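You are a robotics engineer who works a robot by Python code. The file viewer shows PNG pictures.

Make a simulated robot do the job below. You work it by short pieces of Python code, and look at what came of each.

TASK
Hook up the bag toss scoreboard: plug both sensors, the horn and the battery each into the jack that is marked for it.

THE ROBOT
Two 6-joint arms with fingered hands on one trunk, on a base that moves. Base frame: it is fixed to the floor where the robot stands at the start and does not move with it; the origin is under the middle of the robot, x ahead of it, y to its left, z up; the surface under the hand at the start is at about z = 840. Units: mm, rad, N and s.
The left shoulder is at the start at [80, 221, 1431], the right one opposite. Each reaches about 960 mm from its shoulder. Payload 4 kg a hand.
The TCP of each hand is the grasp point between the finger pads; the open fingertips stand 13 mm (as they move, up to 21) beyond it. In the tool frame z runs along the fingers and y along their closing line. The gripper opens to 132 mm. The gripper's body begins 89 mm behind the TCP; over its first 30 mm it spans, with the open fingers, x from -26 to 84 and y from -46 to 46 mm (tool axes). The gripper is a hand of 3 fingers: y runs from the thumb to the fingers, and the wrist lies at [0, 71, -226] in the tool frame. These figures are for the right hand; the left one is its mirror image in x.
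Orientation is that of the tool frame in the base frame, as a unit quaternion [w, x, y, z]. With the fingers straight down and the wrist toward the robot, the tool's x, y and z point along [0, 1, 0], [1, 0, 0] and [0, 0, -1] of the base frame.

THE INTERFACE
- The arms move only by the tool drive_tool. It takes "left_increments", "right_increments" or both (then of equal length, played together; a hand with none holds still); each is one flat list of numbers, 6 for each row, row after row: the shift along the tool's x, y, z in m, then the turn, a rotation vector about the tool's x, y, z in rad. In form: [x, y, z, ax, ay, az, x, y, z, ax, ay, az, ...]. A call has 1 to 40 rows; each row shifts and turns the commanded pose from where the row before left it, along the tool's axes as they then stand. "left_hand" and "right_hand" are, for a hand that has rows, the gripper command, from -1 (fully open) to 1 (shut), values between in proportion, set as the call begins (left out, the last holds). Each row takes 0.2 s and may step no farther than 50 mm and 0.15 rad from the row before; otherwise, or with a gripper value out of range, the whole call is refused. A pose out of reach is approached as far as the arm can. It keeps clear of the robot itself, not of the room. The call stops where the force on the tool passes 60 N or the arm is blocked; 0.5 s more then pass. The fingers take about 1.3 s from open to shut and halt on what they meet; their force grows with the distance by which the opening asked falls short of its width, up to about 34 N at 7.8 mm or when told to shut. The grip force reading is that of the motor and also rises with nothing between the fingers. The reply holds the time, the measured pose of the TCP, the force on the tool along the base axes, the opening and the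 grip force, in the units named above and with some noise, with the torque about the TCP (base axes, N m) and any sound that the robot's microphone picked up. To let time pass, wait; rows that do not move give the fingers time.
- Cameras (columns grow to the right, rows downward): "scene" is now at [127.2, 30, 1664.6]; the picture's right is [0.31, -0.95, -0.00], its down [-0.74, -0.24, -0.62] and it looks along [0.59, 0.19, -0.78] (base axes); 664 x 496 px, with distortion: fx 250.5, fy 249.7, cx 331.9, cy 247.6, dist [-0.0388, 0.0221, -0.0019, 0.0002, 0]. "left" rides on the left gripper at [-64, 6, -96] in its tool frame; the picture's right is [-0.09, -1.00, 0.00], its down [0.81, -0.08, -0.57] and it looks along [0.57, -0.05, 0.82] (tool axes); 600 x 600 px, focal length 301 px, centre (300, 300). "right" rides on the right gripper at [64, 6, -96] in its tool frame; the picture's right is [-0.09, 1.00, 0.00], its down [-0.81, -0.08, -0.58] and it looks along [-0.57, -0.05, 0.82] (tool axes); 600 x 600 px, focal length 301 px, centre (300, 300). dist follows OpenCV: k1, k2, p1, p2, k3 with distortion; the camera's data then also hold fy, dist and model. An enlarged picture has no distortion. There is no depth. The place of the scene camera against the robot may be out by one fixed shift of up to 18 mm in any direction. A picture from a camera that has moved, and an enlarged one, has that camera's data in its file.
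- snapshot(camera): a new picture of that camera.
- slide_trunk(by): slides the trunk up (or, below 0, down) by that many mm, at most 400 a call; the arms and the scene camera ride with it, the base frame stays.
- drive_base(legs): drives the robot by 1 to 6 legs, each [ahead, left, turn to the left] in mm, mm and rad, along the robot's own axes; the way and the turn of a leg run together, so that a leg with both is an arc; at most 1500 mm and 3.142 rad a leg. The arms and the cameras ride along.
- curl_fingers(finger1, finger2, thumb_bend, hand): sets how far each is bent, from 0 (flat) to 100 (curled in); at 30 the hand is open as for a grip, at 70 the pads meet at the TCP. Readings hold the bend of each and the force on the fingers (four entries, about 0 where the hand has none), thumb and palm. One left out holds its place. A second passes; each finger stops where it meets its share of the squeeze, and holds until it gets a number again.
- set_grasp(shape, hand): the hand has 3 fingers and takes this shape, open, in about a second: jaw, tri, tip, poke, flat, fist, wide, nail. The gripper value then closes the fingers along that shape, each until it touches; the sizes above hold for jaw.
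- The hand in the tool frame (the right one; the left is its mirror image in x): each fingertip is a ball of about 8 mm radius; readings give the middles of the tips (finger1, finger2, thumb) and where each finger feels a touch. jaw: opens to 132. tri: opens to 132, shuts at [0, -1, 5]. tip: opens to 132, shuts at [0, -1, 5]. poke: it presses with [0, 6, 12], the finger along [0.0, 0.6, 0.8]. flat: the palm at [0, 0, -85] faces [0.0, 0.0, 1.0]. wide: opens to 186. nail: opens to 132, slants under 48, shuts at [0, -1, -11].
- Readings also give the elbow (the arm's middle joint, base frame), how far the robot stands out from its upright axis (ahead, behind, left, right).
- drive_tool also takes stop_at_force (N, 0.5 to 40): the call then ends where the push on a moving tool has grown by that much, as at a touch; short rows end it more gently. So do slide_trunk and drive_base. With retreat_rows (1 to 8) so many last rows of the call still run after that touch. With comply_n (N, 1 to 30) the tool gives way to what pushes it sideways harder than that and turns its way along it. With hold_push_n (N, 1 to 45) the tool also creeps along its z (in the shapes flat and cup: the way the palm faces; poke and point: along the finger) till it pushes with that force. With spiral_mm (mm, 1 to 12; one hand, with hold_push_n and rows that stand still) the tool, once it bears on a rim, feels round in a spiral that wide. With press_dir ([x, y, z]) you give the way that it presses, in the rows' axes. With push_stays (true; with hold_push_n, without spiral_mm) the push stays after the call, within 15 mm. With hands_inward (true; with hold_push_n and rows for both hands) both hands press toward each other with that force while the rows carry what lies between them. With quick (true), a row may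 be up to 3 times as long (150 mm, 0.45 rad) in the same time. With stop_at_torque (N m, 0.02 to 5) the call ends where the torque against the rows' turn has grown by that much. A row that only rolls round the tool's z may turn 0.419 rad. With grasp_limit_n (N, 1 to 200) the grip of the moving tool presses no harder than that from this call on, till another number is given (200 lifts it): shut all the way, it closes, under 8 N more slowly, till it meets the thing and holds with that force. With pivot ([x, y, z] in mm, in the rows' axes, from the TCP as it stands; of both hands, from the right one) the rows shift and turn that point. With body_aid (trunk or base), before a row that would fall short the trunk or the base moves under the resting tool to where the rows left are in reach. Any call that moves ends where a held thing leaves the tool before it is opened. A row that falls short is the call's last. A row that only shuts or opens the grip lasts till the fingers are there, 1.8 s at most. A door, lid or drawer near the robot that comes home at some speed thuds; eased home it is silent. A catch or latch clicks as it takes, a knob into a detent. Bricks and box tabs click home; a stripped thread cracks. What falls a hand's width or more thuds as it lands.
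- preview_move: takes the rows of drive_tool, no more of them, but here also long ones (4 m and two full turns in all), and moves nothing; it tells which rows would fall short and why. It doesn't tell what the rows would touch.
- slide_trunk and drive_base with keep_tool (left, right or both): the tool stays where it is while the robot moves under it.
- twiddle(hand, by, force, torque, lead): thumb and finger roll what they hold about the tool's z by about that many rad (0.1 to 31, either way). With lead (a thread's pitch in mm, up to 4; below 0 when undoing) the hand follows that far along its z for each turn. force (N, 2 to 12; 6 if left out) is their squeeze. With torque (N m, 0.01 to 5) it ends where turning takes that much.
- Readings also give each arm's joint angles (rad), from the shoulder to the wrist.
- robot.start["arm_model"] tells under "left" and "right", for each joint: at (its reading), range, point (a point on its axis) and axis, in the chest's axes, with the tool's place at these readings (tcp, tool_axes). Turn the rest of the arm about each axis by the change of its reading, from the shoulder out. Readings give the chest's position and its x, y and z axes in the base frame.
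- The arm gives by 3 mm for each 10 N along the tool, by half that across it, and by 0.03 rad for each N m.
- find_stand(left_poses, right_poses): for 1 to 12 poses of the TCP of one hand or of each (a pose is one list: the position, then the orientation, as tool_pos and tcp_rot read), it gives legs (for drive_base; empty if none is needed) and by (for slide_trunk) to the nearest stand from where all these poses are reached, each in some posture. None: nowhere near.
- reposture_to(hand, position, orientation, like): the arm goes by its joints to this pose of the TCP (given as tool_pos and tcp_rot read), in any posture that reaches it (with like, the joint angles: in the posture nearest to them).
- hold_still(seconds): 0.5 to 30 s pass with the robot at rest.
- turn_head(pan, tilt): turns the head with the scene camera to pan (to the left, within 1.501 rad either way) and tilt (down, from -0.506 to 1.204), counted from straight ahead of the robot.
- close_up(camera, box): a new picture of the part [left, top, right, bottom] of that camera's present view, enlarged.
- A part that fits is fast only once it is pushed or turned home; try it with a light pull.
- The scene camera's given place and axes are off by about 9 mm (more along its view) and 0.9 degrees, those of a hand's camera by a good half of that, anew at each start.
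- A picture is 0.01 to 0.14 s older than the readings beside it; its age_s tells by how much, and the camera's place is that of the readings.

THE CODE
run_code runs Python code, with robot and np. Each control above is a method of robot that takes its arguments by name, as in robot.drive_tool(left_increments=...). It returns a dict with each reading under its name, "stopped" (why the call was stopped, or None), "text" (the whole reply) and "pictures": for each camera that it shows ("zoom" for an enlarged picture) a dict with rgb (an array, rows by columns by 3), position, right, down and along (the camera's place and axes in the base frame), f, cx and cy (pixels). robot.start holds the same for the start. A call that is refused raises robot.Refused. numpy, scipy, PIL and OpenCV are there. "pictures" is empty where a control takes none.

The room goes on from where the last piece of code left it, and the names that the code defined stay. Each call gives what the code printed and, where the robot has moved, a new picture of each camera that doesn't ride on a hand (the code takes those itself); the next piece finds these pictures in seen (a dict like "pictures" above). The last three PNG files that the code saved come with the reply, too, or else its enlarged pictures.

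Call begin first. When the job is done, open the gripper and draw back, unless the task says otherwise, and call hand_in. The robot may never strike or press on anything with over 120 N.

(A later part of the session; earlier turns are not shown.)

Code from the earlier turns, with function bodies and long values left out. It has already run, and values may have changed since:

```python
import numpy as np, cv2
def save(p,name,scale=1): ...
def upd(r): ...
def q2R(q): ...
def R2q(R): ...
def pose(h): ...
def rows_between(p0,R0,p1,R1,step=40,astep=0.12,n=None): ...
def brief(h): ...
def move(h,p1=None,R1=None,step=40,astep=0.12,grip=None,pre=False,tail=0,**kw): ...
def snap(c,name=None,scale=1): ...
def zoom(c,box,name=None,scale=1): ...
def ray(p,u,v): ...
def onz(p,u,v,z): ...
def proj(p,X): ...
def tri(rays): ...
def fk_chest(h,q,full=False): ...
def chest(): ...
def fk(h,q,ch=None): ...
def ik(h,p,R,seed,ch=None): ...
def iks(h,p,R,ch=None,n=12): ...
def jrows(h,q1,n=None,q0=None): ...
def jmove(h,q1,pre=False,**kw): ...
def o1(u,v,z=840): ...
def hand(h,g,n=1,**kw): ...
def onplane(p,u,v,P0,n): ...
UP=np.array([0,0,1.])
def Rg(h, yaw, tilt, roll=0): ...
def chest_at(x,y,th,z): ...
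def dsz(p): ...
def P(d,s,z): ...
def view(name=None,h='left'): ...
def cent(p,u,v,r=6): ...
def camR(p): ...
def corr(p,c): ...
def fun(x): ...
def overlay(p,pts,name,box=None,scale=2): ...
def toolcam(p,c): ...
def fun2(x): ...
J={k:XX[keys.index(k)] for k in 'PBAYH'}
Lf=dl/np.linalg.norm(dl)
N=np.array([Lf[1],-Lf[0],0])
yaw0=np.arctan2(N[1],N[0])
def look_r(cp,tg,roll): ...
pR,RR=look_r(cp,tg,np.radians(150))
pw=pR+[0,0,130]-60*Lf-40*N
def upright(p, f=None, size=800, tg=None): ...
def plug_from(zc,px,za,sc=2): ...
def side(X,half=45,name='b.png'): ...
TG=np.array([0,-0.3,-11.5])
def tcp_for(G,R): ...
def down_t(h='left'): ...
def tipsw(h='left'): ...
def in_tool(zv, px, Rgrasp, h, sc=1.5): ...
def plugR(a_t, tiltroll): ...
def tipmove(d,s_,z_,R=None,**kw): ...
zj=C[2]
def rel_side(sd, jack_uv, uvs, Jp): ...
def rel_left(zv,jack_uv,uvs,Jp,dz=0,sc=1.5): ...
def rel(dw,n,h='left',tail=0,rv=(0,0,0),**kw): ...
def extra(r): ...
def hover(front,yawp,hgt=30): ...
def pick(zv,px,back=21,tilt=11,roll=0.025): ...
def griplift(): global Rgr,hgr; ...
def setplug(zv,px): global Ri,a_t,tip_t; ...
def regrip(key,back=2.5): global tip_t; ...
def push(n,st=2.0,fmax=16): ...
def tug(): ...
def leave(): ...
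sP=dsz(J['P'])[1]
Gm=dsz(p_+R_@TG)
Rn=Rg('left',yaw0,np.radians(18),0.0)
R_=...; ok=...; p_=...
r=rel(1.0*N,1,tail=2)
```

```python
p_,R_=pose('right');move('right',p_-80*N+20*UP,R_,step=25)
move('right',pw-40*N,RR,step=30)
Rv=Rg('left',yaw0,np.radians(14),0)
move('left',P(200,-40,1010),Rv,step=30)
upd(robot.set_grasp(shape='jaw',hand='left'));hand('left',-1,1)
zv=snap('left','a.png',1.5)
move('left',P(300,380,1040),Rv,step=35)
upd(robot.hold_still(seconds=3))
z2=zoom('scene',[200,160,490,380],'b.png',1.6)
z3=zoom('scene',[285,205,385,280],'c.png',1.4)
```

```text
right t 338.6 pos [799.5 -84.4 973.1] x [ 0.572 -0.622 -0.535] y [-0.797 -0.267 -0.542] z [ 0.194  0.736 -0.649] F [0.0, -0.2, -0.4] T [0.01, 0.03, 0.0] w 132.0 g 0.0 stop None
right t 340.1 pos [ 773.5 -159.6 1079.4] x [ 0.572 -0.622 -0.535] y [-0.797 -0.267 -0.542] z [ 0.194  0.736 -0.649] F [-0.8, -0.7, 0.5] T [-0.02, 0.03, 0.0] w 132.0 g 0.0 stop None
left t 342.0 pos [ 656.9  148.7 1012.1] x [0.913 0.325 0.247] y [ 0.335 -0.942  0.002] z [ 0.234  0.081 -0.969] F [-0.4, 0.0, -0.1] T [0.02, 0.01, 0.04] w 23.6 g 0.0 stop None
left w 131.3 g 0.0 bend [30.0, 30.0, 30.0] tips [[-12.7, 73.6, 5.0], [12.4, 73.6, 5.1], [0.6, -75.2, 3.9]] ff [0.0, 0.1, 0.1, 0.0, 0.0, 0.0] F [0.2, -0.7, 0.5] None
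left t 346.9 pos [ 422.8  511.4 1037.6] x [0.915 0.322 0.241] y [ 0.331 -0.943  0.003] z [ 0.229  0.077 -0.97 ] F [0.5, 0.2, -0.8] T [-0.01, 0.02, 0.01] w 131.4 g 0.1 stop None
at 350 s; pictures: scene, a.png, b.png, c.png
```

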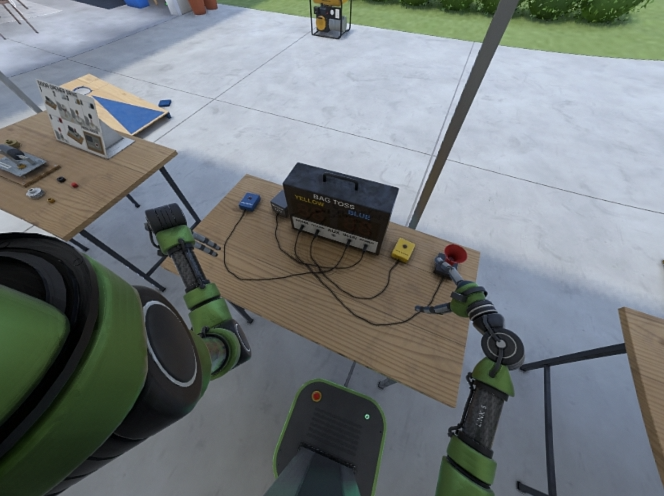

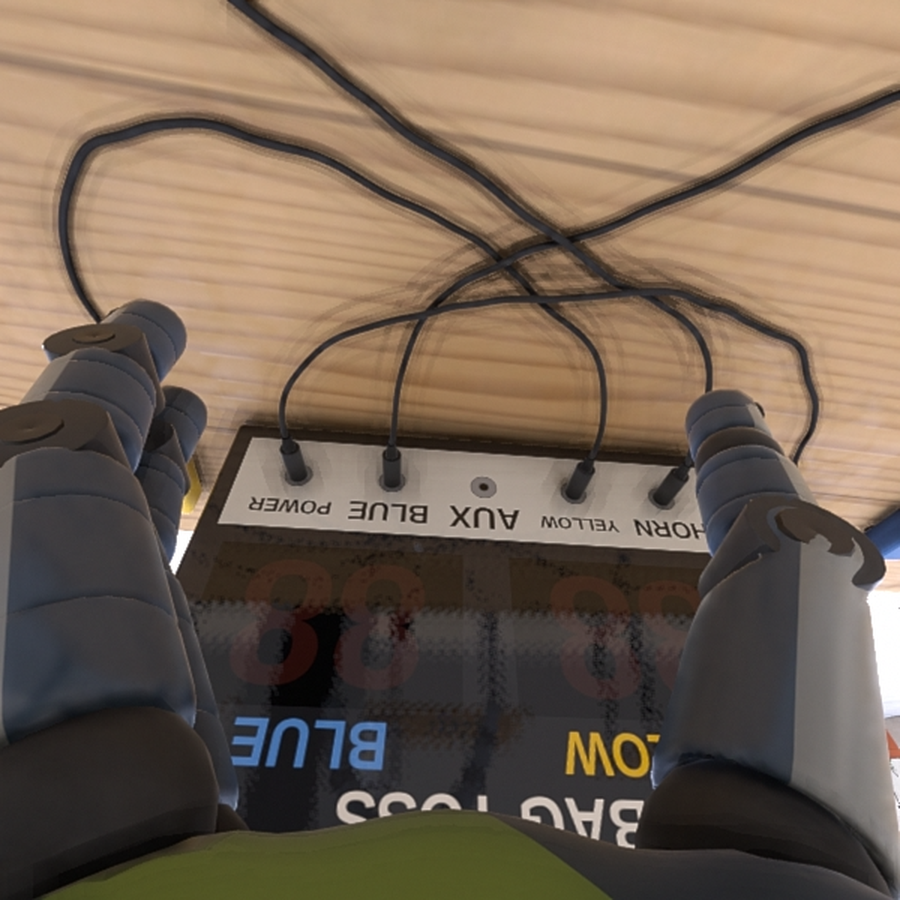

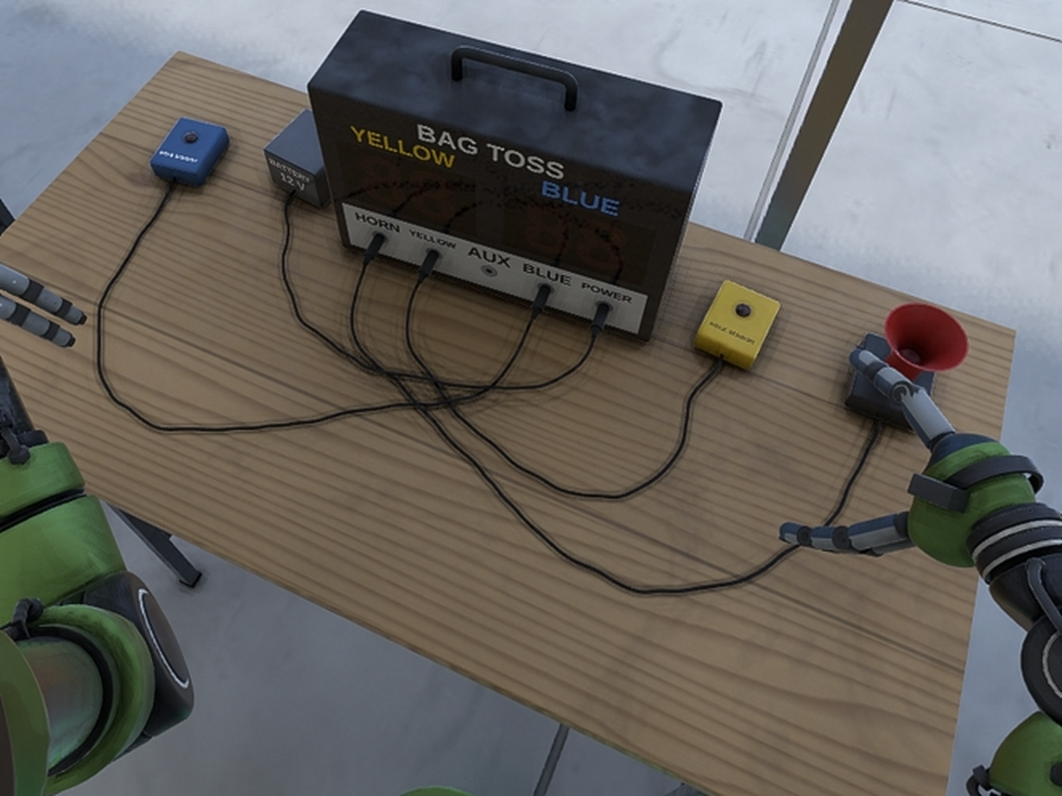

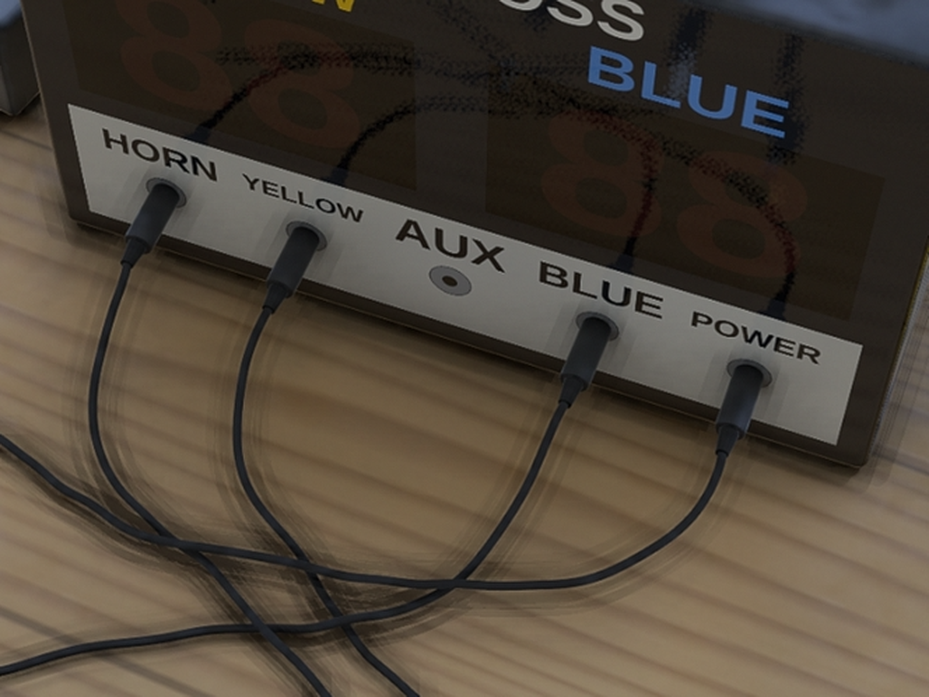

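Request:
hand_in()

```text
Handed in.
```

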